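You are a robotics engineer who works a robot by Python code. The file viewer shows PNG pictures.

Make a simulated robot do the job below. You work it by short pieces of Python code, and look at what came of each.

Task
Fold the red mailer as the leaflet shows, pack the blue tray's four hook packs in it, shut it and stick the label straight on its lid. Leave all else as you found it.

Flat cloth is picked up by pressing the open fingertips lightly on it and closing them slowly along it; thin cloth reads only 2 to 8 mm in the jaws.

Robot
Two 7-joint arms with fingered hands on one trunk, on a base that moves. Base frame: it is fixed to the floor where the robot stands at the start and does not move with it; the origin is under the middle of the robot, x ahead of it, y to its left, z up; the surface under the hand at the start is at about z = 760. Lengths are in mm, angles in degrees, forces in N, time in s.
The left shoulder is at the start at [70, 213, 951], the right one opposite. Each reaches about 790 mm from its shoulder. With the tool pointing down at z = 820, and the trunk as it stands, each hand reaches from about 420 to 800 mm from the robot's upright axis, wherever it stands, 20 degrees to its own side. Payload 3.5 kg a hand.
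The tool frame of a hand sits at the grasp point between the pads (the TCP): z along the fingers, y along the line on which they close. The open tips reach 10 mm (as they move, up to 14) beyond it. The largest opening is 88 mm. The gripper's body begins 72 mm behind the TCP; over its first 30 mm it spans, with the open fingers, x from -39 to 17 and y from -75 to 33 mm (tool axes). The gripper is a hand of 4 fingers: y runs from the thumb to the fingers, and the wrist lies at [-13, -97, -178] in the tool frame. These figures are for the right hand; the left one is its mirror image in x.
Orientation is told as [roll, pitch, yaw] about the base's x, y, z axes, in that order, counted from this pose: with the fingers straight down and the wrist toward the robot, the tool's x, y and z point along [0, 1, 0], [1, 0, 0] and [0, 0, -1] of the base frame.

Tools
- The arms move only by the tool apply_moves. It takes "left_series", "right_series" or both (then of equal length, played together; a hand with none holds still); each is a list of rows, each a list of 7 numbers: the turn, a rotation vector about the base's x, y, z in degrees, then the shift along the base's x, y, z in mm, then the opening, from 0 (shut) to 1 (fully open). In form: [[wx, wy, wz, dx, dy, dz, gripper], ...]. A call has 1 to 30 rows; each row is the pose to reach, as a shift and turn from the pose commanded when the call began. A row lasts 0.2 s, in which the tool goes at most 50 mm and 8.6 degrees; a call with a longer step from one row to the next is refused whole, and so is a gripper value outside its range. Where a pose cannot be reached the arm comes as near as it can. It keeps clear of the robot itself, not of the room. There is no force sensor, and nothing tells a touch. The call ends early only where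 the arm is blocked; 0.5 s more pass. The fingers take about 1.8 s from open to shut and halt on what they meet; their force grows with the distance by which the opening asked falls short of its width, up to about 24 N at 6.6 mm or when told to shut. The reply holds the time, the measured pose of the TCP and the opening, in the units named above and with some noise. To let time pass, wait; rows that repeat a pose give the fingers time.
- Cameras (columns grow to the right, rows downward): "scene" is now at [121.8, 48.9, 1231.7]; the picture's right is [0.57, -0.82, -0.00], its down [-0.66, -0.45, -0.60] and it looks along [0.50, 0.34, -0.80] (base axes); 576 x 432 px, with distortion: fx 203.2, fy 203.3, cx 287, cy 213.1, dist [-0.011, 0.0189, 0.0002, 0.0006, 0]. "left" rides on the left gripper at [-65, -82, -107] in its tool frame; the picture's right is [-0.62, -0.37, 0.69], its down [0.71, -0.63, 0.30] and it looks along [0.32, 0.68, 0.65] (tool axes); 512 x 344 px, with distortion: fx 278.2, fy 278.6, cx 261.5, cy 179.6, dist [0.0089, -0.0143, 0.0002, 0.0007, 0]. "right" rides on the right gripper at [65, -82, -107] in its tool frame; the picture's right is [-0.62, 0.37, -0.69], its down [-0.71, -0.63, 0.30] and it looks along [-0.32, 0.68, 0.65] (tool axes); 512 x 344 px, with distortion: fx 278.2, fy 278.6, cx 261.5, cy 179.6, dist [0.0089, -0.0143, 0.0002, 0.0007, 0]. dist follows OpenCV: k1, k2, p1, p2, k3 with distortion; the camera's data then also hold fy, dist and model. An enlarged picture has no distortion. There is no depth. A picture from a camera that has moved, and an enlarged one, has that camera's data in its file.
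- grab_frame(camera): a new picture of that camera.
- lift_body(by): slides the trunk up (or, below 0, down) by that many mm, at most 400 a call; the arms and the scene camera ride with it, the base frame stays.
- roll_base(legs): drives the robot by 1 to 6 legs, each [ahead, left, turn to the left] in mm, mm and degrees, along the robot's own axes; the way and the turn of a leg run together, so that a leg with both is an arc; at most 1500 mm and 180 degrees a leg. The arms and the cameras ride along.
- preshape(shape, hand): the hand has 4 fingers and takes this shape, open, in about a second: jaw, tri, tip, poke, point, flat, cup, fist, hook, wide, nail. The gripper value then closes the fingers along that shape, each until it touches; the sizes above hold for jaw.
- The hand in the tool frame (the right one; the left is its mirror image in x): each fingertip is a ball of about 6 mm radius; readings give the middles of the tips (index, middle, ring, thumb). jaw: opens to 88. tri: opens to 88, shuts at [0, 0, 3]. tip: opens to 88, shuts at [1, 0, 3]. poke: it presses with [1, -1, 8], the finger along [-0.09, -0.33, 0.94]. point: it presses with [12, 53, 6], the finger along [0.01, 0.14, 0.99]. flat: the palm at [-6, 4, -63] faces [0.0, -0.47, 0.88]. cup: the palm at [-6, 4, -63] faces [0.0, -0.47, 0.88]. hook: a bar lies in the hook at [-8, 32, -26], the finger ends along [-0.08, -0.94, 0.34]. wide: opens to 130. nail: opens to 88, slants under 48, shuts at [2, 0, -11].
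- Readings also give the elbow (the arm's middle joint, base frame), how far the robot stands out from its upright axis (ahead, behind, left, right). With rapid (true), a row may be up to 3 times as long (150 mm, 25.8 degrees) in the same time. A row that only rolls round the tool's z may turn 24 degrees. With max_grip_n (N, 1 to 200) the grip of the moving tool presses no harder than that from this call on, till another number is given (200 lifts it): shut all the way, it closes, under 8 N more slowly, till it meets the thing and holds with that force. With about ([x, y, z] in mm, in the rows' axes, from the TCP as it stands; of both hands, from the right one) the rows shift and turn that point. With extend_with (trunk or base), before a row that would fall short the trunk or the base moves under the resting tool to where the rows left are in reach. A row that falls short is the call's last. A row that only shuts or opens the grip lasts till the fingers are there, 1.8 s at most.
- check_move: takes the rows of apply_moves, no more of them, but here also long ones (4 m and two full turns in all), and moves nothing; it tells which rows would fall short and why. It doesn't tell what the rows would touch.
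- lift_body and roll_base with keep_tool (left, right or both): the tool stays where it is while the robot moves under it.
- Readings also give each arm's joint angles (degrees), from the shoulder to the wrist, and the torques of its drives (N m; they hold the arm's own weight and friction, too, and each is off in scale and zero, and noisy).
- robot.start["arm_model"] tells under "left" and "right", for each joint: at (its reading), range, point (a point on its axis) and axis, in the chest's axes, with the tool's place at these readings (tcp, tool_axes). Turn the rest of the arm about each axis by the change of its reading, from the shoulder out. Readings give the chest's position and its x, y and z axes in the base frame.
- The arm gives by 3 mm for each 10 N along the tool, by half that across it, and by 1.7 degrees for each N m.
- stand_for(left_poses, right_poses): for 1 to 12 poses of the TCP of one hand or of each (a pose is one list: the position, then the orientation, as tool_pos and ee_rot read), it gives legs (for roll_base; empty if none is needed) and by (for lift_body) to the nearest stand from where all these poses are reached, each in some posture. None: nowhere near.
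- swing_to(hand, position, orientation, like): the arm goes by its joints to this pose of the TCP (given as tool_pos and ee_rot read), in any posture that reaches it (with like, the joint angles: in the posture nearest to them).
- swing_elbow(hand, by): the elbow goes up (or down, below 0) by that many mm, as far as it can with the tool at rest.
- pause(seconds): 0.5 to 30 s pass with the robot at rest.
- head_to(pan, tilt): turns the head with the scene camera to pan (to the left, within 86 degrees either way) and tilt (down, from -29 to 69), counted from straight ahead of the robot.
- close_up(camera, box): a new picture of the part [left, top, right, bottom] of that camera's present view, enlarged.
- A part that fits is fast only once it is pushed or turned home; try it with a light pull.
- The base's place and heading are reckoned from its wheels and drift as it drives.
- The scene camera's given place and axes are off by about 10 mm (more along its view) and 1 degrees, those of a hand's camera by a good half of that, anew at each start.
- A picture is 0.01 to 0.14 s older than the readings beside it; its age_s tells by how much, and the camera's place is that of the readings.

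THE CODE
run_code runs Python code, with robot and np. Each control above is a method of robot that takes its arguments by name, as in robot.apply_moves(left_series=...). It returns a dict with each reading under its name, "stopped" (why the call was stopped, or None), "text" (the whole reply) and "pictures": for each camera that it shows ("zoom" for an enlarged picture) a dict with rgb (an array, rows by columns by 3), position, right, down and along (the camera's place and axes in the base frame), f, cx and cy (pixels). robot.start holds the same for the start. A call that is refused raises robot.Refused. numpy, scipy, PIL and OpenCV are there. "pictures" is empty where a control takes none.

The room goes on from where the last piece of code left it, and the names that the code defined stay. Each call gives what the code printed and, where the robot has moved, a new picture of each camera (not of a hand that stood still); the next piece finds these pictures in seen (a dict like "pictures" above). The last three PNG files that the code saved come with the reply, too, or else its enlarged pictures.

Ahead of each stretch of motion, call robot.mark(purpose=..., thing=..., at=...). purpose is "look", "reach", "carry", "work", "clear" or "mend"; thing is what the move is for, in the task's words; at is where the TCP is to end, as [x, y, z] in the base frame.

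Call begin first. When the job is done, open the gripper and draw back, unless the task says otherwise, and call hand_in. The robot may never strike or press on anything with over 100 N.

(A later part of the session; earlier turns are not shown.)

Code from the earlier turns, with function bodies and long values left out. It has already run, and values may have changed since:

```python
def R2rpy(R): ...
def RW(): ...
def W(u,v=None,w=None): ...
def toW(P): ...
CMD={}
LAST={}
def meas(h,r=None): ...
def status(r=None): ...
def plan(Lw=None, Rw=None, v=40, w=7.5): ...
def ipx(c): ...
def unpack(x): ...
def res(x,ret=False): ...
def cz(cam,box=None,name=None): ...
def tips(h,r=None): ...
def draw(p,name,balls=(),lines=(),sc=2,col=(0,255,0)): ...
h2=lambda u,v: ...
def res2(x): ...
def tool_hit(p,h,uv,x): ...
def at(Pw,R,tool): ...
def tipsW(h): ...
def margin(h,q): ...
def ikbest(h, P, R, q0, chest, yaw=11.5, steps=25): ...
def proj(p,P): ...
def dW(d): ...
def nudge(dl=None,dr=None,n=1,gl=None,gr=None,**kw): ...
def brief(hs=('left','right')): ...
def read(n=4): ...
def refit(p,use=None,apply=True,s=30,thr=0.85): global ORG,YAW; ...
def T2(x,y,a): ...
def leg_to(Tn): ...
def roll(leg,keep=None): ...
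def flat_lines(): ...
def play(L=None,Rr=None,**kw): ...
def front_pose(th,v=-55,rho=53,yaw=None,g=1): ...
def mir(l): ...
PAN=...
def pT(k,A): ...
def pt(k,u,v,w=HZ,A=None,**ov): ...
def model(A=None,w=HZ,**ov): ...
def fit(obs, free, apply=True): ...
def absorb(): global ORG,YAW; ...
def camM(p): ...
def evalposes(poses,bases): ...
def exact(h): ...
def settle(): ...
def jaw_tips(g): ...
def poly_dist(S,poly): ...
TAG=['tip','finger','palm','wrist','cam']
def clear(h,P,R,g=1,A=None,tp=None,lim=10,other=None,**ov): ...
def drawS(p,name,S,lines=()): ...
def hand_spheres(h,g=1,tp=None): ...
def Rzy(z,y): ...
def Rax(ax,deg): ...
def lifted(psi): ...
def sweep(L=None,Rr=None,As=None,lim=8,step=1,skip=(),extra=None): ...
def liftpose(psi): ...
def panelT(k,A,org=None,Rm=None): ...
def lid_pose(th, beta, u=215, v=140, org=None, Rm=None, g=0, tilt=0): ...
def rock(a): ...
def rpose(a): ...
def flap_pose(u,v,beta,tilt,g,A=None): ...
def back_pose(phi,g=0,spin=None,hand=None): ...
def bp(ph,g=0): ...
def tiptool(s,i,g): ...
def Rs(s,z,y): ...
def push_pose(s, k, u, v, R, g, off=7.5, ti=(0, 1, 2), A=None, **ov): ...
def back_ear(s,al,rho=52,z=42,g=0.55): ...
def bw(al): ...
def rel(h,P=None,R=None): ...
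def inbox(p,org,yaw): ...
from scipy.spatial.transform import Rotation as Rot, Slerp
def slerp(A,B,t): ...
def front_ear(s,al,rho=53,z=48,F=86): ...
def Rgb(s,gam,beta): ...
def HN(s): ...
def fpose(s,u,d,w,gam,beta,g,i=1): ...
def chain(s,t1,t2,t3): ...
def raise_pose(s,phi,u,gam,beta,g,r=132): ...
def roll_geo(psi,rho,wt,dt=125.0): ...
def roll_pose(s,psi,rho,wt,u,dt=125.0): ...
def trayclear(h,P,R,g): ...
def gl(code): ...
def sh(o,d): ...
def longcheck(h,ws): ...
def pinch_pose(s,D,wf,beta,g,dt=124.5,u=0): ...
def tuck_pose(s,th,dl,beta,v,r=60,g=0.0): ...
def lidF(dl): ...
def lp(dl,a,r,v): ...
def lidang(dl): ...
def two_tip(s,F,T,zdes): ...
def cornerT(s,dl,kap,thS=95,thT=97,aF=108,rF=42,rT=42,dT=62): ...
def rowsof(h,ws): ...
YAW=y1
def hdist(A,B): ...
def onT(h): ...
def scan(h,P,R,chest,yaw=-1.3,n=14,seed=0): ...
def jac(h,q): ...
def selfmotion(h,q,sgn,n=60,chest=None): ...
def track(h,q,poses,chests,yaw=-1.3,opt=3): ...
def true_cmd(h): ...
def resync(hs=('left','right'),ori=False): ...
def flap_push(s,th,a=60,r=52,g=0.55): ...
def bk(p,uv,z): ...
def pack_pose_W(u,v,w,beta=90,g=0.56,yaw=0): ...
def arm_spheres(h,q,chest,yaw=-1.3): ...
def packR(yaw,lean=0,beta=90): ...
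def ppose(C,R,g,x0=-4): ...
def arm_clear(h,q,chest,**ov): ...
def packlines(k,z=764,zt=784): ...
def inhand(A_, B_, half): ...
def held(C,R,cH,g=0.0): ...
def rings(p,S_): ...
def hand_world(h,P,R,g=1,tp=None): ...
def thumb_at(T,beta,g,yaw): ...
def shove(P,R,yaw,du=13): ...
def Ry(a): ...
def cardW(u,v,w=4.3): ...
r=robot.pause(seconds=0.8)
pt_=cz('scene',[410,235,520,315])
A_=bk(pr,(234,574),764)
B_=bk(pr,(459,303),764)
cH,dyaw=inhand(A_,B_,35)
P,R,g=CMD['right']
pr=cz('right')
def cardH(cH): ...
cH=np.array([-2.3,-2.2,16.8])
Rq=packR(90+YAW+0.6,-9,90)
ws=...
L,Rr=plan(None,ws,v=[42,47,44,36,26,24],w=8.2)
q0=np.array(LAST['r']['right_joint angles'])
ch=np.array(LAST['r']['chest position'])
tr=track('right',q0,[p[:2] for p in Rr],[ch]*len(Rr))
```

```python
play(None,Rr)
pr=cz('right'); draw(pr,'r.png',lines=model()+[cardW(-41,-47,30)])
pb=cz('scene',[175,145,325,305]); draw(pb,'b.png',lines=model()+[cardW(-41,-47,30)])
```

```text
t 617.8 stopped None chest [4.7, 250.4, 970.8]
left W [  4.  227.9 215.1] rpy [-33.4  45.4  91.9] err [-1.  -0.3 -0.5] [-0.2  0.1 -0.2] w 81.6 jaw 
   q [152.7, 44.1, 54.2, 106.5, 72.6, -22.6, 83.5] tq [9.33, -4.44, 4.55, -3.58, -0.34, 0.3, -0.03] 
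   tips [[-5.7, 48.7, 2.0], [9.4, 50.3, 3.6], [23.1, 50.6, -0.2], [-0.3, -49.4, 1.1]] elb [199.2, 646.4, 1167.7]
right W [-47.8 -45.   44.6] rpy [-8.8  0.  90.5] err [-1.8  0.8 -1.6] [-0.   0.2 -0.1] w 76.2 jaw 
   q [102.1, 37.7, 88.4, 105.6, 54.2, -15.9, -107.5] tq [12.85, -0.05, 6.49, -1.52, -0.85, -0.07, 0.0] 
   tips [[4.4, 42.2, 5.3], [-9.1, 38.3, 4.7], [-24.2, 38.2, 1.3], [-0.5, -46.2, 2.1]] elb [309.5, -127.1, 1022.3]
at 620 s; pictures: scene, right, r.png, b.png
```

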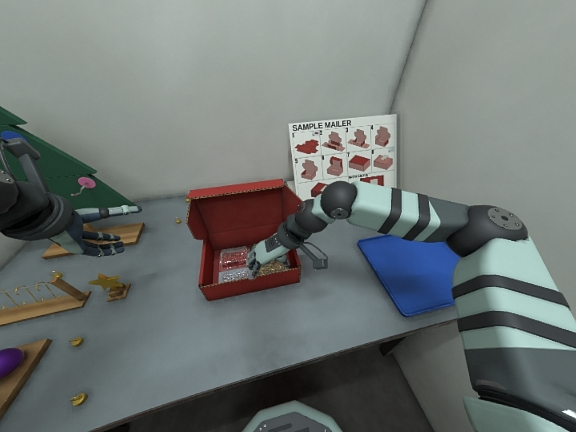

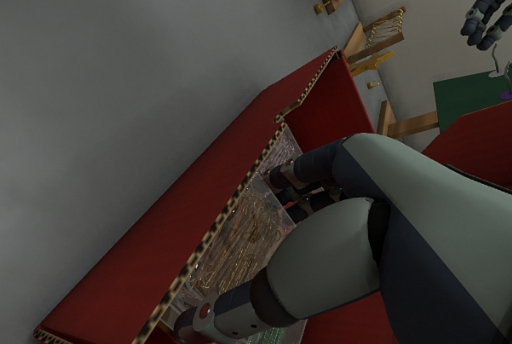

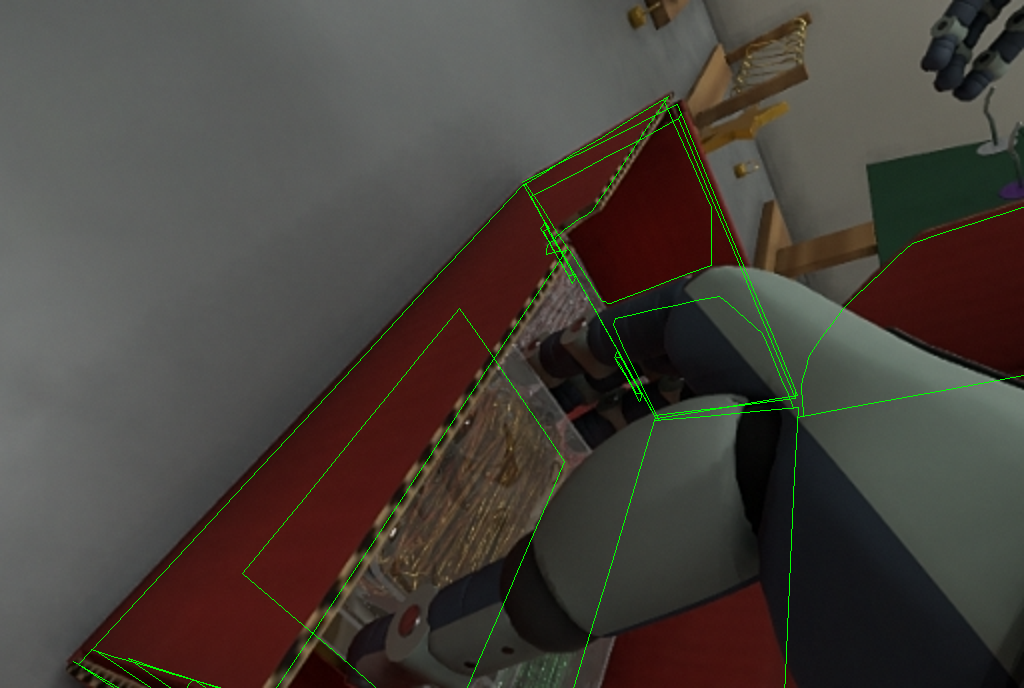

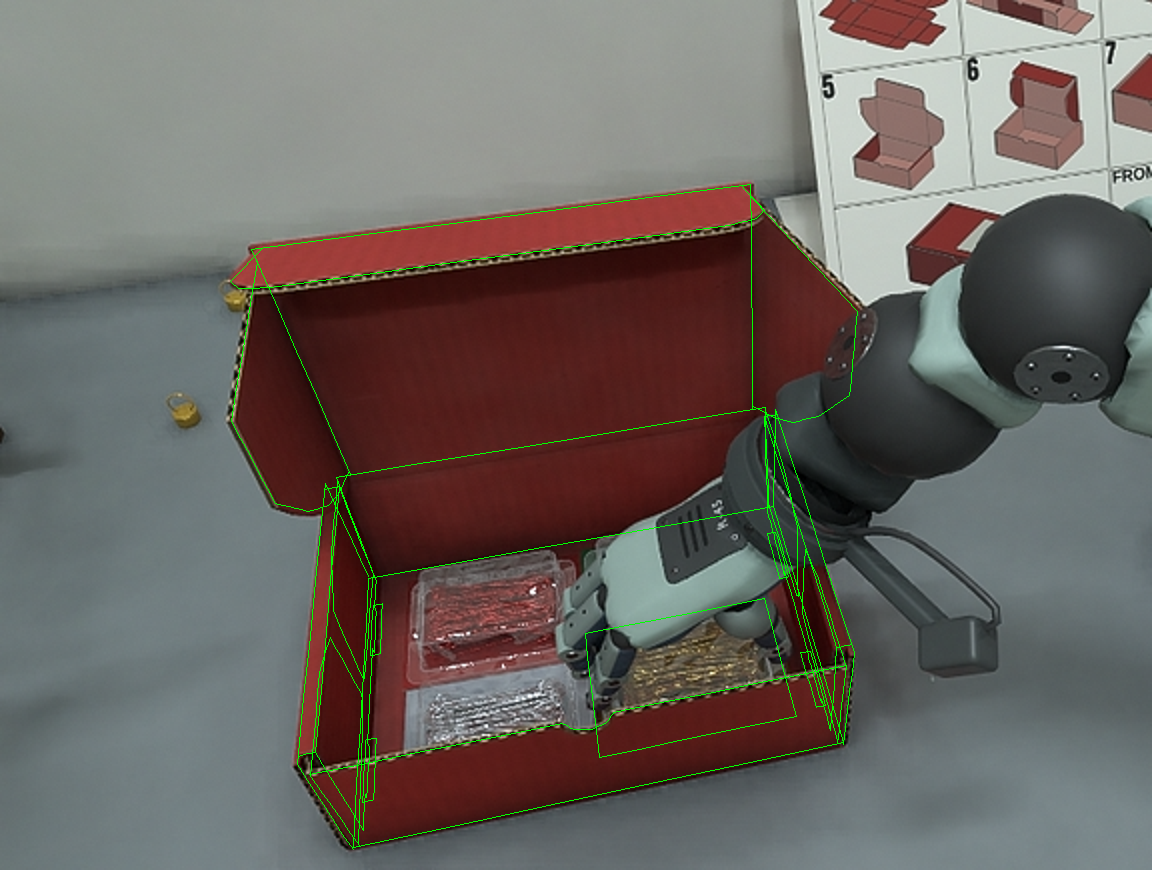

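```python
Pq=held(W(-37.8,-48.5,5.8),Rq,cH)
L,Rr=plan(None,[held(W(-38.3,-48.3,13),Rq,cH),Pq],v=[18,8]); play(None,Rr)
robot.mark(purpose='clear',thing='gold hook pack',at=W(-50,-50,110).round(0).tolist())
Rr=[(Pq[0],Rq,0.97)]; play(None,Rr)
pb=cz('scene',[175,145,325,305]); draw(pb,'b.png',lines=model()+[cardW(-39.5,-47.5)])
```

```text
t 622.6 stopped None chest [4.6, 250.3, 970.8]
left W [  3.9 227.7 215.2] rpy [-33.4  45.4  91.9] err [-1.1 -0.5 -0.4] [-0.2  0.1 -0.2] w 81.6 jaw 
   q [152.8, 44.1, 54.2, 106.6, 72.6, -22.6, 83.5] tq [9.78, -3.85, 4.59, -3.33, -0.36, 0.27, -0.01] 
   tips [[-5.7, 48.7, 2.0], [9.4, 50.3, 3.6], [23.1, 50.6, -0.2], [-0.3, -49.4, 1.1]] elb [199.2, 646.4, 1167.7]
right W [-44.5 -44.2  22.9] rpy [-8.8  0.  90.5] err [-1.7  2.1  0.9] [-0.   0.2 -0.1] w 78.4 jaw 
   q [99.9, 37.6, 86.5, 105.2, 52.0, -14.1, -109.3] tq [12.55, -0.55, 6.62, -1.13, -0.93, -0.03, 0.02] 
   tips [[5.0, 41.8, 4.1], [-9.3, 37.8, 5.0], [-22.8, 38.5, -0.1], [1.0, -47.5, 1.5]] elb [311.5, -127.6, 1011.4]
t 624.3 stopped None chest [4.7, 250.4, 970.8]
left W [  4.  227.8 215.2] rpy [-33.4  45.4  91.9] err [-1.  -0.4 -0.4] [-0.2  0.1 -0.2] w 81.6 jaw 
   q [152.7, 44.1, 54.2, 106.6, 72.6, -22.6, 83.5] tq [9.36, -4.13, 4.39, -3.77, -0.33, 0.27, -0.04] 
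   tips [[-5.7, 48.7, 2.0], [9.4, 50.3, 3.6], [23.1, 50.6, -0.2], [-0.3, -49.4, 1.1]] elb [199.2, 646.4, 1167.7]
right W [-44.5 -44.1  23.1] rpy [-8.8  0.  90.5] err [-1.7  2.2  1.1] [-0.   0.2 -0.1] w 86.5 jaw 
   q [99.9, 37.6, 86.5, 105.2, 52.1, -14.1, -109.3] tq [12.68, -0.1, 6.53, -1.38, -0.82, -0.09, 0.03] 
   tips [[4.6, 47.0, 3.2], [-8.9, 48.2, 4.0], [-23.2, 47.4, 0.4], [1.3, -49.2, 1.6]] elb [311.5, -127.6, 1011.4]
at 625 s; pictures: scene, right, b.png
```

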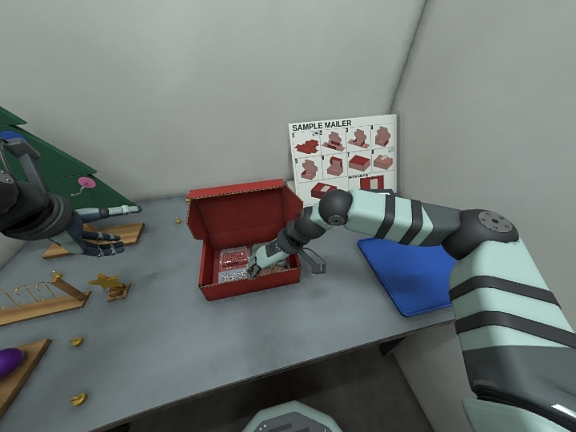

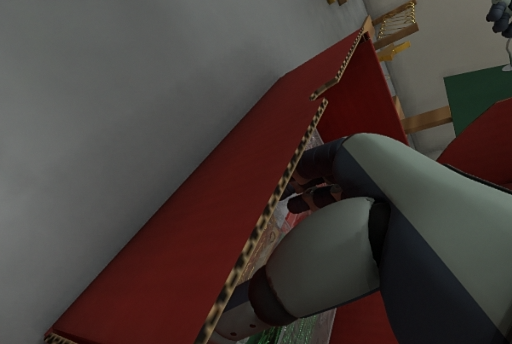

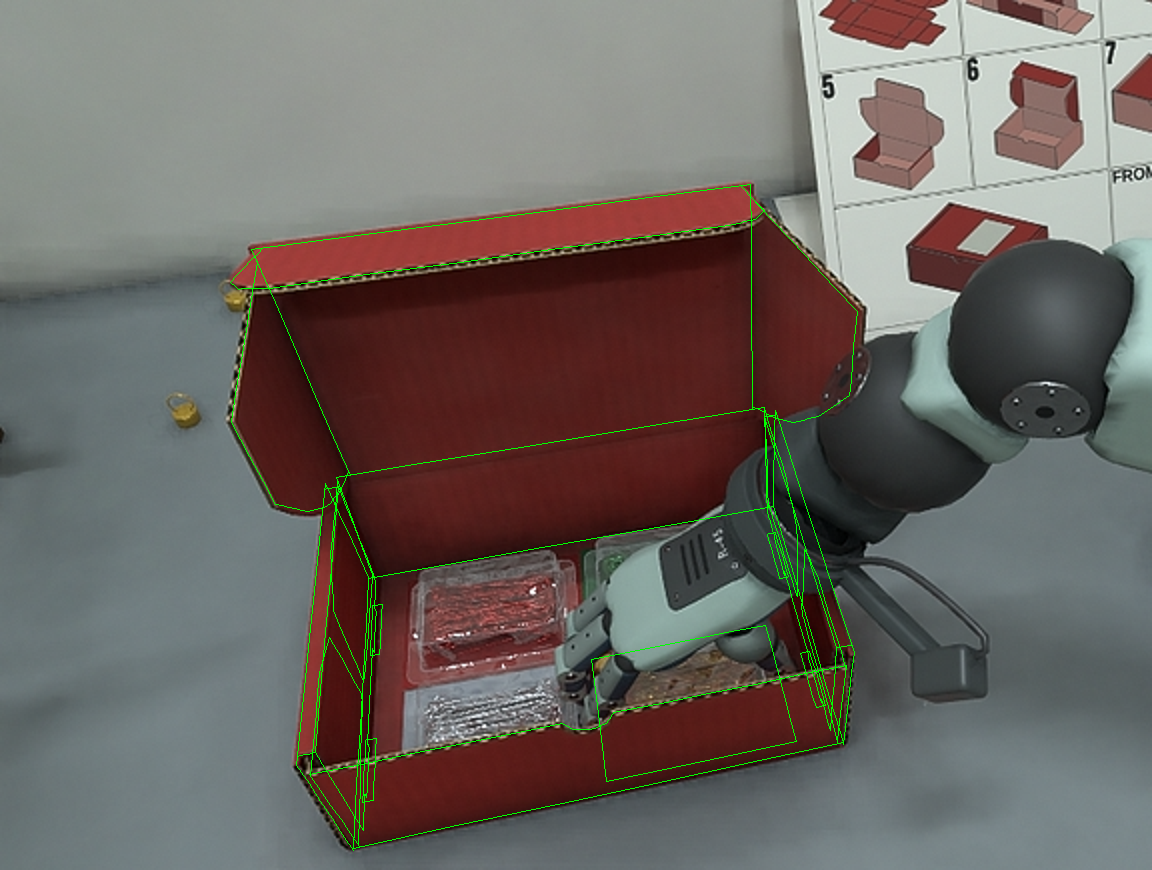

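```python
for k in ['lid','LL','LR','T','F']: print(k,PAN[k])
print(TAG)
for s,h in((1,'left'),(-1,'right')):
    for dl,kap,thS,thT in [(4,20,58,58),(10,20,95,97),(30,10,95,97),(50,0,95,97),(67,-12,95,97)]:
        p,A=cornerT(s,dl,kap,thS,thT)
        print(h,dl,toW(p[0]).round(0),R2rpy(RW().T@p[1]).round(0),round(p[2],2),'wrist',toW(p[0]+p[1]@np.array([-13*-s,-97,-178])).round(0),clear(h,*p,lim=6,**A))
```

```text
lid ('B', (158, 0), (0, -1), [(158, 107.5), (312, 107.5), (312, -107.5), (158, -107.5)])
LL ('lid', (0, 107.5), (1, 0), [(161, 107.5), (166, 125), (175, 140), (195, 158), (227, 177.5), (282, 177.5), (305, 107.5)])
LR ('lid', (0, -107.5), (-1, 0), [(161, -107.5), (166, -125), (175, -140), (195, -158), (227, -177.5), (282, -177.5), (305, -107.5)])
T ('lid', (312, 0), (0, -1), [(312, 103), (367, 103), (380, 97), (385, 85), (385, -85), (380, -97), (367, -103), (312, -103)])
F ('floor', (-79, 0), (0, 1), [(-79, 114.5), (-158, 114.5), (-158, 11), (-150, 7), (-147, 0), (-150, -7), (-158, -11), (-158, -114.5), (-79, -114.5)])
['tip', 'finger', 'palm', 'wrist', 'cam']
left 4 [ 41. 100. 224.] [-33.  45.  86.] 1.0 wrist [-64. 140. 393.] {'LL:tip': -8, 'LL:finger': -4, 'T:tip': -2, 'T:finger': 2}
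left 10 [ 17.  89. 205.] [-41.  44.  80.] 0.65 wrist [-105.  127.  363.] {'LL:tip': -4, 'T:tip': 0}
left 30 [-21.  89. 175.] [-53.  37.  64.] 0.65 wrist [-163.  139.  311.] {'LL:tip': -1, 'T:tip': 0}
left 50 [-46.  89. 134.] [-59.  27.  53.] 0.65 wrist [-204.  145.  250.] {'LL:tip': -1, 'T:tip': 0}
left 67 [-56.  89.  94.] [-56.  16.  48.] 0.65 wrist [-218.  142.  205.] {'FL:tip': -6, 'LL:tip': -2, 'T:tip': 0, 'SL:tip': -8, 'PL:tip': -5, 'IL:tip': -7}
right 4 [  41. -100.  224.] [ 33.  45. -86.] 1.0 wrist [ -64. -140.  393.] {'LR:tip': -8, 'LR:finger': -4, 'T:tip': -2, 'T:finger': 2}
right 10 [ 17. -89. 205.] [ 41.  44. -80.] 0.65 wrist [-105. -127.  363.] {'LR:tip': -4, 'T:tip': 0}
right 30 [-21. -89. 175.] [ 53.  37. -64.] 0.65 wrist [-163. -139.  311.] {'LR:tip': -1, 'T:tip': 0}
right 50 [-46. -89. 134.] [ 59.  27. -53.] 0.65 wrist [-204. -145.  250.] {'LR:tip': -1, 'T:tip': 0}
right 67 [-56. -89.  94.] [ 56.  16. -48.] 0.65 wrist [-218. -142.  205.] {'FR:tip': -6, 'LR:tip': -2, 'T:tip': 0, 'SR:tip': -8, 'PR:tip': -5, 'IR:tip': -7}
at 625 s; pictures: none, as the robot has not moved
```

```python
def tipsOf(h,p):
    t=jaw_tips(p[2])*([-1,1,1] if h=='left' else 1); return toW(p[0]+t@p[1].T)
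def lidc(dl,X):
    H,A_,R_=lidF(dl); return np.c_[(X-H)@A_,(X-H)@R_,X[:,1]]
def show(s,dl,p,A):
    h='left' if s>0 else 'right'; X=tipsOf(h,p); Lc=lidc(dl,X); th=np.radians(A['LR' if s<0 else 'LL'])
    dist=(abs(Lc[:3,2])-107.5)*np.sin(th)-Lc[:3,1]*np.cos(th)-7.5
    print(h[0],dl,'g %.2f'%p[2],'ar',Lc[:,:2].round(0).tolist(),'gap',dist.round(1),'w',X[:,2].round(0),'v',X[:,1].round(0),'rpy',R2rpy(RW().T@p[1]).round(0),clear(h,*p,lim=4,**A))
for kw in [dict(),dict(aF=115,rF=32,rT=45,dT=62)]:
    print(kw)
    for dl,kap in [(10,20),(30,10),(50,0),(57,-5),(67,-12),(67,-25),(72,-30)]:
        p,A=cornerT(-1,dl,kap,94,98,**kw); show(-1,dl,p,A)
```

```text
{}
r 10 g 0.65 ar [[109.0, 38.0], [104.0, 50.0], [101.0, 64.0], [156.0, 43.0]] gap [ 1.1 -2.3 -3.7] w [181. 174. 169. 226.] v [-113. -109. -107.  -62.] rpy [ 40.  43. -80.] {'LR:tip': -4, 'T:tip': 0}
r 30 g 0.65 ar [[109.0, 37.0], [105.0, 51.0], [105.0, 65.0], [156.0, 43.0]] gap [ 0.3 -1.  -0.2] w [156. 146. 139. 194.] v [-113. -111. -110.  -62.] rpy [ 52.  37. -64.] {'LR:tip': -1, 'T:tip': 0}
r 50 g 0.65 ar [[108.0, 37.0], [107.0, 51.0], [109.0, 65.0], [156.0, 43.0]] gap [-0.5  0.5  3.6] w [121. 110. 100. 148.] v [-112. -112. -114.  -62.] rpy [ 59.  26. -54.] {'LR:tip': -1, 'T:tip': 0}
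r 57 g 0.65 ar [[107.0, 37.0], [108.0, 51.0], [111.0, 65.0], [156.0, 43.0]] gap [-0.9  1.3  5.5] w [107.  96.  86. 130.] v [-111. -113. -116.  -62.] rpy [ 58.  22. -51.] {'FR:tip': 0, 'LR:tip': -1, 'T:tip': 0, 'SR:tip': -1, 'PR:tip': -2, 'IR:tip': -1}
r 67 g 0.65 ar [[107.0, 38.0], [109.0, 51.0], [114.0, 64.0], [156.0, 43.0]] gap [-1.5  2.3  7.9] w [ 87.  76.  66. 102.] v [-111. -114. -118.  -62.] rpy [ 56.  15. -49.] {'FR:tip': -7, 'LR:tip': -1, 'T:tip': 0, 'SR:tip': -7, 'PR:tip': -5, 'IR:tip': -6}
r 67 g 0.65 ar [[106.0, 38.0], [110.0, 51.0], [118.0, 61.0], [156.0, 42.0]] gap [-2.3  3.9 11.6] w [ 86.  77.  71. 102.] v [-110. -115. -122.  -62.] rpy [ 40.  15. -49.] {'FR:tip': -7, 'LR:tip': -2, 'T:tip': 0, 'SR:tip': -6, 'PR:tip': -6, 'IR:tip': -5}
r 72 g 0.65 ar [[106.0, 39.0], [111.0, 50.0], [119.0, 59.0], [156.0, 42.0]] gap [-2.5  4.4 12.7] w [76. 67. 61. 88.] v [-110. -116. -124.  -62.] rpy [ 38.  12. -48.] {'F:tip': 4, 'FR:tip': -6, 'LR:tip': -3, 'T:tip': 0, 'SR:tip': -6, 'PR:tip': -8, 'IR:tip': -6}
{'aF': 115, 'rF': 32, 'rT': 45, 'dT': 62}
r 10 g 0.62 ar [[116.0, 28.0], [111.0, 40.0], [108.0, 54.0], [155.0, 46.0]] gap [-0.3  0.3  2.8] w [190. 182. 177. 225.] v [-113. -112. -114.  -62.] rpy [ 37.  34. -69.] {'LR:tip': 0, 'T:tip': 0}
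r 30 g 0.62 ar [[116.0, 28.0], [112.0, 41.0], [112.0, 55.0], [155.0, 46.0]] gap [-1.   1.6  6.1] w [167. 157. 150. 192.] v [-112. -114. -117.  -62.] rpy [ 45.  25. -58.] {'LR:tip': -1, 'T:tip': 0}
r 50 g 0.62 ar [[115.0, 28.0], [114.0, 41.0], [116.0, 54.0], [155.0, 46.0]] gap [-1.7  2.9  9. ] w [133. 122. 113. 145.] v [-111. -115. -120.  -62.] rpy [ 50.  14. -52.] {'LR:tip': -2, 'T:tip': 0}
r 57 g 0.62 ar [[114.0, 28.0], [115.0, 41.0], [118.0, 54.0], [155.0, 46.0]] gap [-2.   3.4 10.3] w [119. 108. 100. 127.] v [-111. -116. -122.  -62.] rpy [ 49.   9. -51.] {'LR:tip': -2, 'T:tip': 0}
r 67 g 0.62 ar [[114.0, 28.0], [116.0, 41.0], [121.0, 52.0], [155.0, 46.0]] gap [-2.3  4.1 11.8] w [99. 88. 79. 99.] v [-111. -116. -123.  -62.] rpy [ 49.   3. -50.] {'FR:tip': 1, 'LR:tip': -2, 'T:tip': 0, 'SR:tip': -4, 'PR:tip': -4, 'IR:tip': 0}
r 67 g 0.62 ar [[113.0, 29.0], [117.0, 40.0], [124.0, 49.0], [155.0, 45.0]] gap [-2.8  5.1 13.9] w [98. 89. 84. 99.] v [-110. -117. -126.  -62.] rpy [ 36.   3. -50.] {'FR:tip': 3, 'LR:tip': -3, 'T:tip': 0, 'SR:tip': -1, 'PR:tip': -1, 'IR:tip': 2}
r 72 g 0.62 ar [[113.0, 29.0], [118.0, 40.0], [126.0, 48.0], [155.0, 45.0]] gap [-2.9  5.4 14.5] w [88. 79. 74. 85.] v [-110. -118. -126.  -62.] rpy [ 35.  -0. -50.] {'F:tip': 1, 'FR:tip': -4, 'LR:tip': -3, 'T:tip': 0, 'SR:tip': -6, 'PR:tip': -6, 'IR:tip': -2}
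at 625 s; pictures: none, as the robot has not moved
```

```python
def two_exact(s,F,T,zdes):
    D=np.linalg.norm(F-T); gs=np.linspace(0,1,201); Ds=[np.linalg.norm(jaw_tips(g)[0]-jaw_tips(g)[3]) for g in gs]
    g=float(np.interp(D,Ds,gs)); t=jaw_tips(g)*[-s,1,1]; e=t[0]-t[3]; e/=np.linalg.norm(e); E=(F-T)/D
    def fr(a,z): z=z-a*(z@a); z=z/np.linalg.norm(z); return np.c_[np.cross(a,z),a,z]
    R=fr(E,np.array(zdes,float))@fr(e,np.array([0,0,1.])).T
    return (W(*((F+T)/2-R@(t[0]+t[3])/2)),RW()@R,g)
def Fpt(s,dl,thS,aF=104,rF=45):
    ts=np.radians(thS); return lp(dl,aF,rF*np.sin(ts)-7.5*np.cos(ts),s*(107.5+rF*np.cos(ts)+7.5*np.sin(ts)))
def Tpt(s,dl,thT,rT=44,dT=68):
    tt=np.radians(thT); return lp(dl,154+rT*np.cos(tt)+7.5*np.sin(tt),rT*np.sin(tt)-7.5*np.cos(tt),s*dT)
zd=lambda phi: np.array([np.sin(np.radians(phi)),0,-np.cos(np.radians(phi))])
def corner2(s,dl,phi,thS,thT,aF=104,rF=45,rT=44,dT=68,wmin=86):
    F=Fpt(s,dl,thS,aF,rF)
    if F[2]<wmin:
        d=dl
        while Fpt(s,d,thS,aF,rF)[2]<wmin: d-=0.1
        F=Fpt(s,d,thS,aF,rF)
    return two_exact(s,F,Tpt(s,dl,thT,rT,dT),zd(phi)),{'lid':lidang(dl),'LL':thS,'LR':thS,'T':thT}
SEQ=[(4.4,25,58,62,116),(9,25,72,85,110),(11,25,95,100,104),(25,30,95,98,104),(40,32,95,98,104),(55,28,95,98,104),(63,24,95,98,104),(71,22,95,97,104)]
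for dl,phi,thS,thT,aF in SEQ:
    p,A=corner2(-1,dl,phi,thS,thT,aF); show(-1,dl,p,A)
print([np.round(pt('PL',*c),1) for c in PAN['PL'][3]],[np.round(pt('IL',*c),1) for c in PAN['IL'][3]])
longcheck('left',[corner2(1,*q)[0] for q in SEQ])
longcheck('right',[(W(-52,-50,120),Rq,0.97),(W(-70,-120,200),packR(0,0,80),0.97)]+[corner2(-1,*q)[0] for q in SEQ])
```

```text
r 4.4 g 0.96 ar [[116.0, 34.0], [111.0, 46.0], [108.0, 60.0], [181.0, 35.0]] gap [ -0.  -10.3 -20.1] w [193. 187. 184. 258.] v [-138. -133. -130.  -68.] rpy [ 31.  44. -89.] {'LR:tip': -8, 'LR:finger': 2, 'T:tip': 0}
r 9 g 0.80 ar [[110.0, 40.0], [106.0, 53.0], [105.0, 68.0], [165.0, 43.0]] gap [ -0.   -7.2 -13.1] w [183. 176. 173. 237.] v [-129. -125. -124.  -68.] rpy [ 31.  43. -84.] {'LR:tip': -7, 'T:tip': 0}
r 11 g 0.61 ar [[104.0, 45.0], [101.0, 58.0], [100.0, 72.0], [154.0, 45.0]] gap [-0.  -3.6 -5. ] w [174. 168. 165. 223.] v [-111. -106. -104.  -68.] rpy [ 33.  50. -85.] {'LR:tip': -4, 'T:tip': 0}
r 25 g 0.63 ar [[104.0, 45.0], [103.0, 59.0], [104.0, 73.0], [155.0, 45.0]] gap [-0.  -1.3 -0.2] w [155. 148. 144. 202.] v [-111. -109. -108.  -68.] rpy [ 40.  47. -69.] {'LR:tip': -1, 'T:tip': 0}
r 40 g 0.63 ar [[104.0, 45.0], [106.0, 59.0], [110.0, 72.0], [155.0, 45.0]] gap [-0.   2.5  7.2] w [131. 123. 118. 171.] v [-111. -112. -116.  -68.] rpy [ 38.  39. -58.] {'LR:tip': 0, 'T:tip': 0}
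r 55 g 0.63 ar [[104.0, 45.0], [110.0, 57.0], [118.0, 66.0], [155.0, 45.0]] gap [-0.   6.8 15.2] w [103.  97.  94. 133.] v [-111. -117. -124.  -68.] rpy [ 26.  28. -51.] {'LR:tip': 0, 'T:tip': 0}
r 63 g 0.63 ar [[104.0, 45.0], [111.0, 55.0], [120.0, 61.0], [155.0, 45.0]] gap [-0.   8.5 18. ] w [ 87.  82.  80. 111.] v [-111. -119. -128.  -68.] rpy [ 19.  22. -48.] {'FR:tip': -2, 'LR:tip': 0, 'T:tip': 0, 'SR:tip': -6, 'PR:tip': -6, 'IR:tip': -1}
r 71 g 0.60 ar [[109.0, 32.0], [116.0, 39.0], [126.0, 43.0], [156.0, 45.0]] gap [-1.2  8.9 19.2] w [86. 82. 81. 89.] v [-111. -121. -131.  -68.] rpy [ 15.   3. -46.] {'F:tip': 4, 'FR:tip': -1, 'LR:tip': -1, 'T:tip': 0, 'SR:tip': -6, 'PR:tip': -6, 'IR:tip': -2}
[array([-76. , 119.6,  81. ]), array([-76. , 112.6,  81.2]), array([ 76. , 112.6,  81.2]), array([ 76. , 119.6,  81. ])] [array([-76. , 112.6,  81.2]), array([-73. , 112.6,   4.7]), array([-55. , 112.6,   4.7]), array([-55. , 112.6,   1.2]), array([-28. , 112.6,   1.2]), array([-28. , 112.6,   4.7]), array([ 28. , 112.6,   4.7]), array([ 28. , 112.6,   1.2]), array([ 55. , 112.6,   1.2]), array([ 55. , 112.6,   4.7]), array([ 73. , 112.6,   4.7]), array([ 76. , 112.6,  81.2])]
every row is in reach
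left fingertips at the last pose, as now bent (base frame): [[498.0, 367.0, 846.0], [488.0, 377.0, 841.0], [479.0, 388.0, 841.0], [424.0, 301.0, 852.0]]
right hand would fall short: row 3, 4, 5, 6, 7 (row 3: the arm would meet the robot's body; short by 19.0 mm and 43.0 degrees; another posture of the arm reaches the last pose; with extend_with the robot looks for a place from which the rows are in reach)
right fingertips at the last pose, as now bent (base frame): [[495.0, 122.0, 846.0], [486.0, 112.0, 841.0], [475.0, 103.0, 840.0], [425.0, 189.0, 851.0]]
at 628 s; pictures: scene
```

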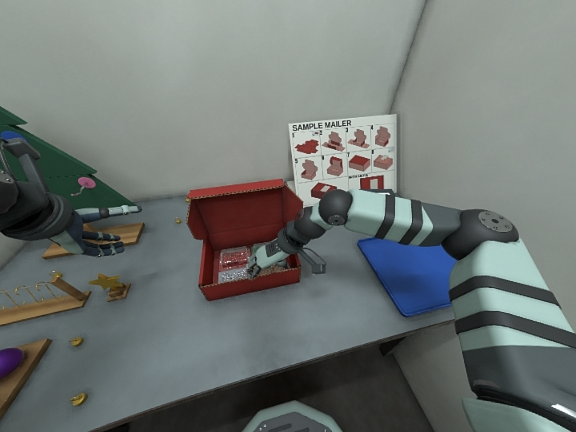

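```python
SEQ=[(4.4,25,58,62,116),(9,25,72,85,110),(11,25,95,100,104),(25,28,95,98,104),(40,28,95,98,104),(55,18,95,98,104),(63,10,95,98,104),(71,8,95,97,104)]
for dl,phi,thS,thT,aF in SEQ[4:]:
    p,A=corner2(-1,dl,phi,thS,thT,aF); show(-1,dl,p,A)
ch=np.array(LAST['r']['chest position'])
def dense(ws,n=6):
    out=[]
    for a,b in zip(ws[:-1],ws[1:]):
        rv=Rot.from_matrix(b[1]@a[1].T).as_rotvec()
        for s in np.linspace(0,1,n+1)[1:]: out.append((a[0]+(b[0]-a[0])*s,Rot.from_rotvec(rv*s).as_matrix()@a[1]))
    return out
for dz in (0,90,190,260):
    print('dz',dz)
    for h,s,pre in(('left',1,[]),('right',-1,[(W(-52,-50,120),Rq),(W(-70,-120,200),packR(0,0,80))])):
        ws=[tuple(CMD[h][:2])]+pre+[corner2(s,*q)[0][:2] for q in SEQ]; D=dense(ws,8)
        cs=[ch+[0,0,dz*min(1,(i+1)/(8*(len(pre)+1)))] for i in range(len(D))]
        tr=track(h,np.array(LAST['r'][h+'_joint angles']),D,cs)
        for i in [len(pre)+j for j in (0,2,4,7)]: print('  ',h,SEQ[i-len(pre)][0],tr[8*i+7][0].round(0),(tr[8*i+7][1]-cs[-1]).round(0))
```

```text
r 40 g 0.63 ar [[104.0, 45.0], [107.0, 59.0], [112.0, 71.0], [155.0, 45.0]] gap [-0.   3.6  9.2] w [131. 124. 120. 171.] v [-111. -113. -118.  -68.] rpy [ 32.  38. -58.] {'LR:tip': 0, 'T:tip': 0}
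r 55 g 0.63 ar [[104.0, 45.0], [111.0, 55.0], [120.0, 62.0], [155.0, 45.0]] gap [-0.   8.3 17.7] w [103.  99.  98. 133.] v [-111. -119. -127.  -68.] rpy [ 14.  27. -51.] {'LR:tip': 0, 'T:tip': 0}
r 63 g 0.63 ar [[104.0, 45.0], [112.0, 52.0], [122.0, 56.0], [155.0, 45.0]] gap [-0.   9.7 19.8] w [ 87.  85.  86. 111.] v [-111. -120. -130.  -68.] rpy [  6.  21. -48.] {'FR:tip': 1, 'LR:tip': 0, 'T:tip': 0, 'SR:tip': -4, 'PR:tip': -4, 'IR:tip': -1}
r 71 g 0.60 ar [[109.0, 32.0], [118.0, 36.0], [128.0, 38.0], [156.0, 45.0]] gap [-1.2  9.2 19.3] w [86. 84. 86. 89.] v [-111. -121. -131.  -68.] rpy [  5.   2. -46.] {'F:tip': 4, 'FR:tip': 1, 'lid:tip': 4, 'LR:tip': -1, 'T:tip': 0, 'SR:tip': -4, 'PR:tip': -4, 'IR:tip': -2}
dz 0
   left 4.4 [149.  21.  53.  94.  62. -31.  92.] [237. 289. 234.]
   left 11 [145.  30.  59. 106.  59. -23.  97.] [240. 332. 213.]
   left 40 [142.  36.  61. 117.  59. -18.  72.] [241. 359. 193.]
   left 71 [148.   1.  49. 116.  64. -17.  57.] [246. 187. 240.]
   right 4.4 [146.  20.  57.  92.  65. -30.  89.] [ 234. -298.  228.]
   right 11 [144.  28.  59. 105.  58. -24.  97.] [ 230. -337.  213.]
   right 40 [142.  34.  61. 116.  58. -18.  71.] [ 230. -365.  194.]
   right 71 [147.  -1.  50. 114.  64. -17.  56.] [ 239. -195.  238.]
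dz 90
   left 4.4 [139.  25.  53. 104.  57. -17.  98.] [269. 307. 200.]
   left 11 [136.  32.  56. 114.  53.  -9. 101.] [271. 341. 178.]
   left 40 [132.  36.  56. 122.  53.  -3.  73.] [274. 360. 158.]
   left 71 [134.  -4.  46. 117.  62.  -5.  65.] [295. 165. 191.]
   right 4.4 [136.  24.  57. 102.  60. -16.  96.] [ 264. -318.  192.]
   right 11 [135.  30.  57. 112.  52.  -9. 100.] [ 261. -347.  177.]
   right 40 [131.  34.  56. 121.  52.  -3.  72.] [ 263. -367.  159.]
   right 71 [134.  -5.  47. 116.  62.  -5.  64.] [ 288. -176.  188.]
dz 190
   left 4.4 [127.  25.  51. 108.  52.  -2. 100.] [306. 309. 154.]
   left 11 [123.  31.  50. 116.  45.   6.  99.] [307. 335. 131.]
   left 40 [119.  33.  47. 121.  42.  12.  70.] [311. 346. 111.]
   left 71 [116.  -7.  41. 111.  64.   9.  69.] [342. 148. 109.]
   right 4.4 [124.  25.  55. 106.  55.  -1.  98.] [ 300. -323.  142.]
   right 11 [122.  29.  52. 114.  46.   6.  98.] [ 297. -345.  127.]
   right 40 [119.  31.  48. 120.  42.  12.  69.] [ 300. -355.  110.]
   right 71 [115.  -8.  42. 109.  64.   9.  67.] [ 334. -162.  106.]
dz 260
   left 4.4 [117.  24.  48. 107.  47.   7.  99.] [331. 304. 112.]
   left 11 [113.  29.  47. 112.  39.  15.  96.] [330. 328.  87.]
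   left 40 [109.  29.  42. 116.  34.  20.  65.] [334. 332.  70.]
   left 71 [102.  -8.  39. 101.  65.  17.  67.] [359. 146.  40.]
   right 4.4 [113.  25.  55. 105.  52.   8.  96.] [ 322. -323.   95.]
   right 11 [110.  28.  51. 111.  42.  15.  94.] [ 319. -343.   78.]
   right 40 [108.  29.  45. 115.  35.  19.  64.] [ 321. -346.   63.]
   right 71 [102.  -8.  40. 100.  66.  17.  65.] [ 352. -161.   37.]
at 628 s; pictures: none, as the robot has not moved
```

```python
P,R,g=CMD['right']
Rr=[(P+[0,-1,8],R,g),(P+[-1,-1,20],R,g)]
sweep(None,[(P+[-2.7,1.2,z],R,g) for z in range(20,200,12)],lim=15)
play(None,Rr,quiet=True)
r=robot.lift_body(by=170,keep_tool='left'); LAST['r']=r; resync(); status(r)
ps=cz('scene'); draw(ps,'s.png',lines=model())
```

```text
15 rows; closest (mm,row): {'r FR:tip': (10, 0), 'r FR:finger': (10, 0), 'r SR:tip': (14, 0), 'r SR:finger': (14, 0), 'r PR:tip': (8, 1), 'r PR:finger': (8, 1), 'r IR:tip': (8, 0), 'r IR:finger': (8, 0)}
t 634.5 stopped None chest [4.6, 250.6, 1141.0]
left W [  4.  229.5 215. ] rpy [-33.4  45.4  91.9] err [ 0.7  2.  -1.3] [-0.2  0.1 -0.2] w 81.6 jaw 
   q [133.9, 50.6, 47.3, 120.2, 57.8, 3.4, 89.6] tq [10.89, -4.06, 5.3, -2.26, -0.19, 0.22, -0.02] 
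   tips [[-5.7, 48.7, 2.0], [9.4, 50.3, 3.6], [23.1, 50.6, -0.2], [-0.3, -49.4, 1.1]] elb [240.3, 674.5, 1267.3]
right W [-47.  -47.1 211.2] rpy [-8.8  0.  90.5] err [-0.6  0.3 -0.7] [-0.   0.2 -0.1] w 86.2 jaw 
   q [101.1, 38.1, 89.0, 105.8, 54.6, -15.4, -108.2] tq [12.62, -0.35, 7.01, -1.66, -0.76, -0.17, 0.05] 
   tips [[5.6, 48.5, 1.8], [-8.9, 49.4, 4.6], [-23.2, 47.4, 0.4], [-0.2, -48.5, 2.1]] elb [308.0, -127.5, 1188.6]
at 636 s; pictures: scene, right, s.png
```

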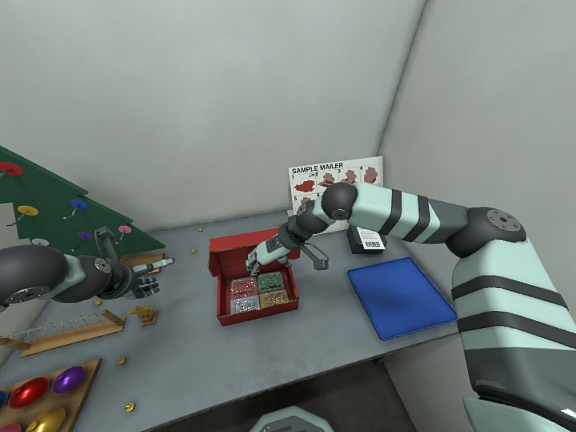

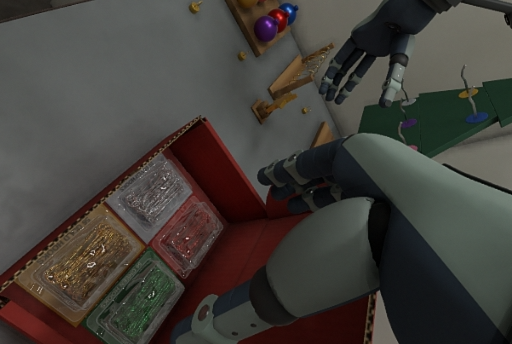

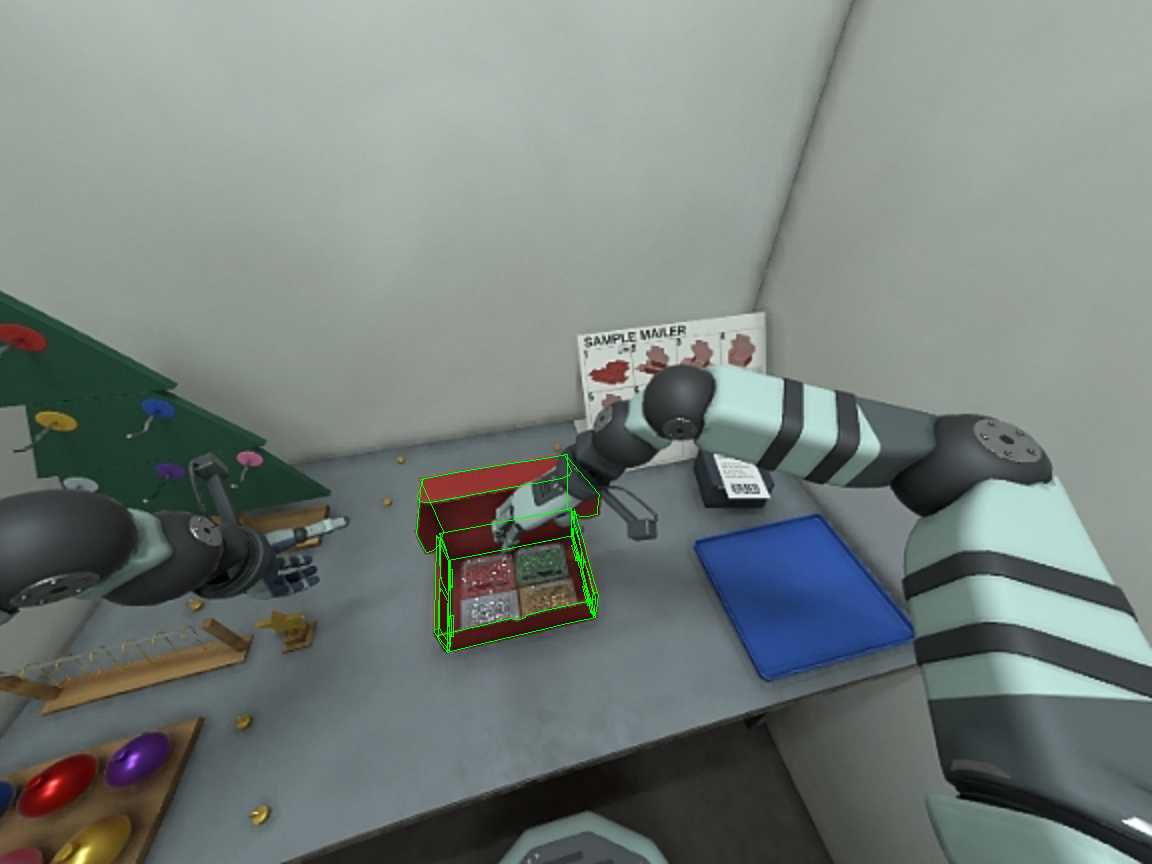

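```python
ZB=[190,215,320,335]
pb=cz('scene',ZB); draw(pb,'b.png',lines=model())
pr=cz('right'); draw(pr,'r.png',lines=model())
def c3(s,dl,phi,thS,thT,aF=118,rF=31,rT=55,dT=64,off=0):
    # off: extra gap of the fingers from the flap; the nearest of the three fingers sets the gap
    e=0
    for it in range(4):
        F=Fpt(s,dl,thS,aF,rF); ts=np.radians(thS); H,A_,R_=lidF(dl); nrm=np.array([0,s*np.sin(ts),0])-R_*np.cos(ts)
        p=two_exact(s,F+nrm*(e+off),Tpt(s,dl,thT,rT,dT),zd(phi))
        Lc=lidc(dl,tipsOf('left' if s>0 else 'right',p)); gap=(abs(Lc[:3,2])-107.5)*np.sin(ts)-Lc[:3,1]*np.cos(ts)-7.5
        e-=gap.min()-off
    return p,{'lid':lidang(dl),'LL':thS,'LR':thS,'T':thT}
SEQ=[(4.4,12,60,64,120),(9,18,72,85,119),(11,28,96,100,118),(25,42,96,98,118),(40,45,96,98,118),(55,45,98,98,118),(63,45,99,98,118),(67,45,99,97,118)]
for q in SEQ:
    p,A=c3(-1,*q); show(-1,q[0],p,A); pl=c3(1,*q)[0]
    print('    wrist',toW(p[0]+p[1]@np.array([-13,-97,-178])).round(0),'hands apart',round(hdist(hand_world('right',*p),hand_world('left',*pl))))
```

```text
r 4.4 g 1.00 ar [[120.0, 20.0], [118.0, 33.0], [119.0, 47.0], [184.0, 46.0]] gap [6.8 2.6 0. ] w [199. 195. 195. 261.] v [-135. -138. -143.  -64.] rpy [ 13.  39. -70.] {'LR:tip': 0, 'T:tip': 0}
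    wrist [  -1. -149.  424.] hands apart 117
r 9 g 0.80 ar [[119.0, 27.0], [116.0, 40.0], [117.0, 54.0], [166.0, 54.0]] gap [0.5 0.  1. ] w [194. 189. 188. 236.] v [-125. -128. -134.  -64.] rpy [ 18.  32. -65.] {'LR:tip': 0, 'T:tip': 0}
    wrist [ -40. -130.  408.] hands apart 113
r 11 g 0.58 ar [[118.0, 32.0], [114.0, 45.0], [113.0, 58.0], [152.0, 55.0]] gap [ 0.   4.3 10.2] w [190. 184. 180. 219.] v [-112. -115. -119.  -64.] rpy [ 28.  29. -63.] {'LR:tip': 0, 'T:tip': 0}
    wrist [ -79. -124.  385.] hands apart 108
r 25 g 0.59 ar [[118.0, 32.0], [114.0, 45.0], [113.0, 58.0], [154.0, 56.0]] gap [-0.   4.1 10.1] w [174. 165. 158. 196.] v [-112. -115. -119.  -64.] rpy [ 42.  23. -56.] {'LR:tip': 0, 'T:tip': 0}
    wrist [-147. -128.  337.] hands apart 116
r 40 g 0.59 ar [[118.0, 32.0], [117.0, 45.0], [119.0, 57.0], [154.0, 56.0]] gap [ 0.   6.2 13.8] w [150. 141. 134. 162.] v [-112. -117. -123.  -64.] rpy [ 41.  13. -53.] {'LR:tip': 0, 'T:tip': 0}
    wrist [-179. -115.  303.] hands apart 76
r 55 g 0.58 ar [[118.0, 32.0], [120.0, 44.0], [125.0, 55.0], [154.0, 56.0]] gap [ 0.   8.5 17.8] w [122. 113. 107. 123.] v [-111. -117. -125.  -64.] rpy [ 37.   3. -51.] {'LR:tip': 0, 'T:tip': 0}
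    wrist [-202.  -93.  264.] hands apart 26
r 63 g 0.58 ar [[118.0, 32.0], [121.0, 43.0], [128.0, 53.0], [154.0, 56.0]] gap [-0.   9.3 19.1] w [106.  97.  91. 101.] v [-110. -118. -126.  -64.] rpy [ 35.  -2. -51.] {'LR:tip': 0, 'T:tip': 0}
    wrist [-212.  -81.  239.] hands apart 2
r 67 g 0.59 ar [[118.0, 32.0], [122.0, 43.0], [129.0, 52.0], [155.0, 56.0]] gap [ 0.   9.6 19.6] w [97. 89. 83. 90.] v [-110. -118. -127.  -64.] rpy [ 35.  -5. -51.] {'F:tip': 3, 'FR:tip': 3, 'LR:tip': 0, 'T:tip': 0, 'SR:tip': 0, 'PR:tip': 0, 'IR:tip': 2}
    wrist [-217.  -77.  226.] hands apart -7
at 639 s; pictures: b.png, r.png
```

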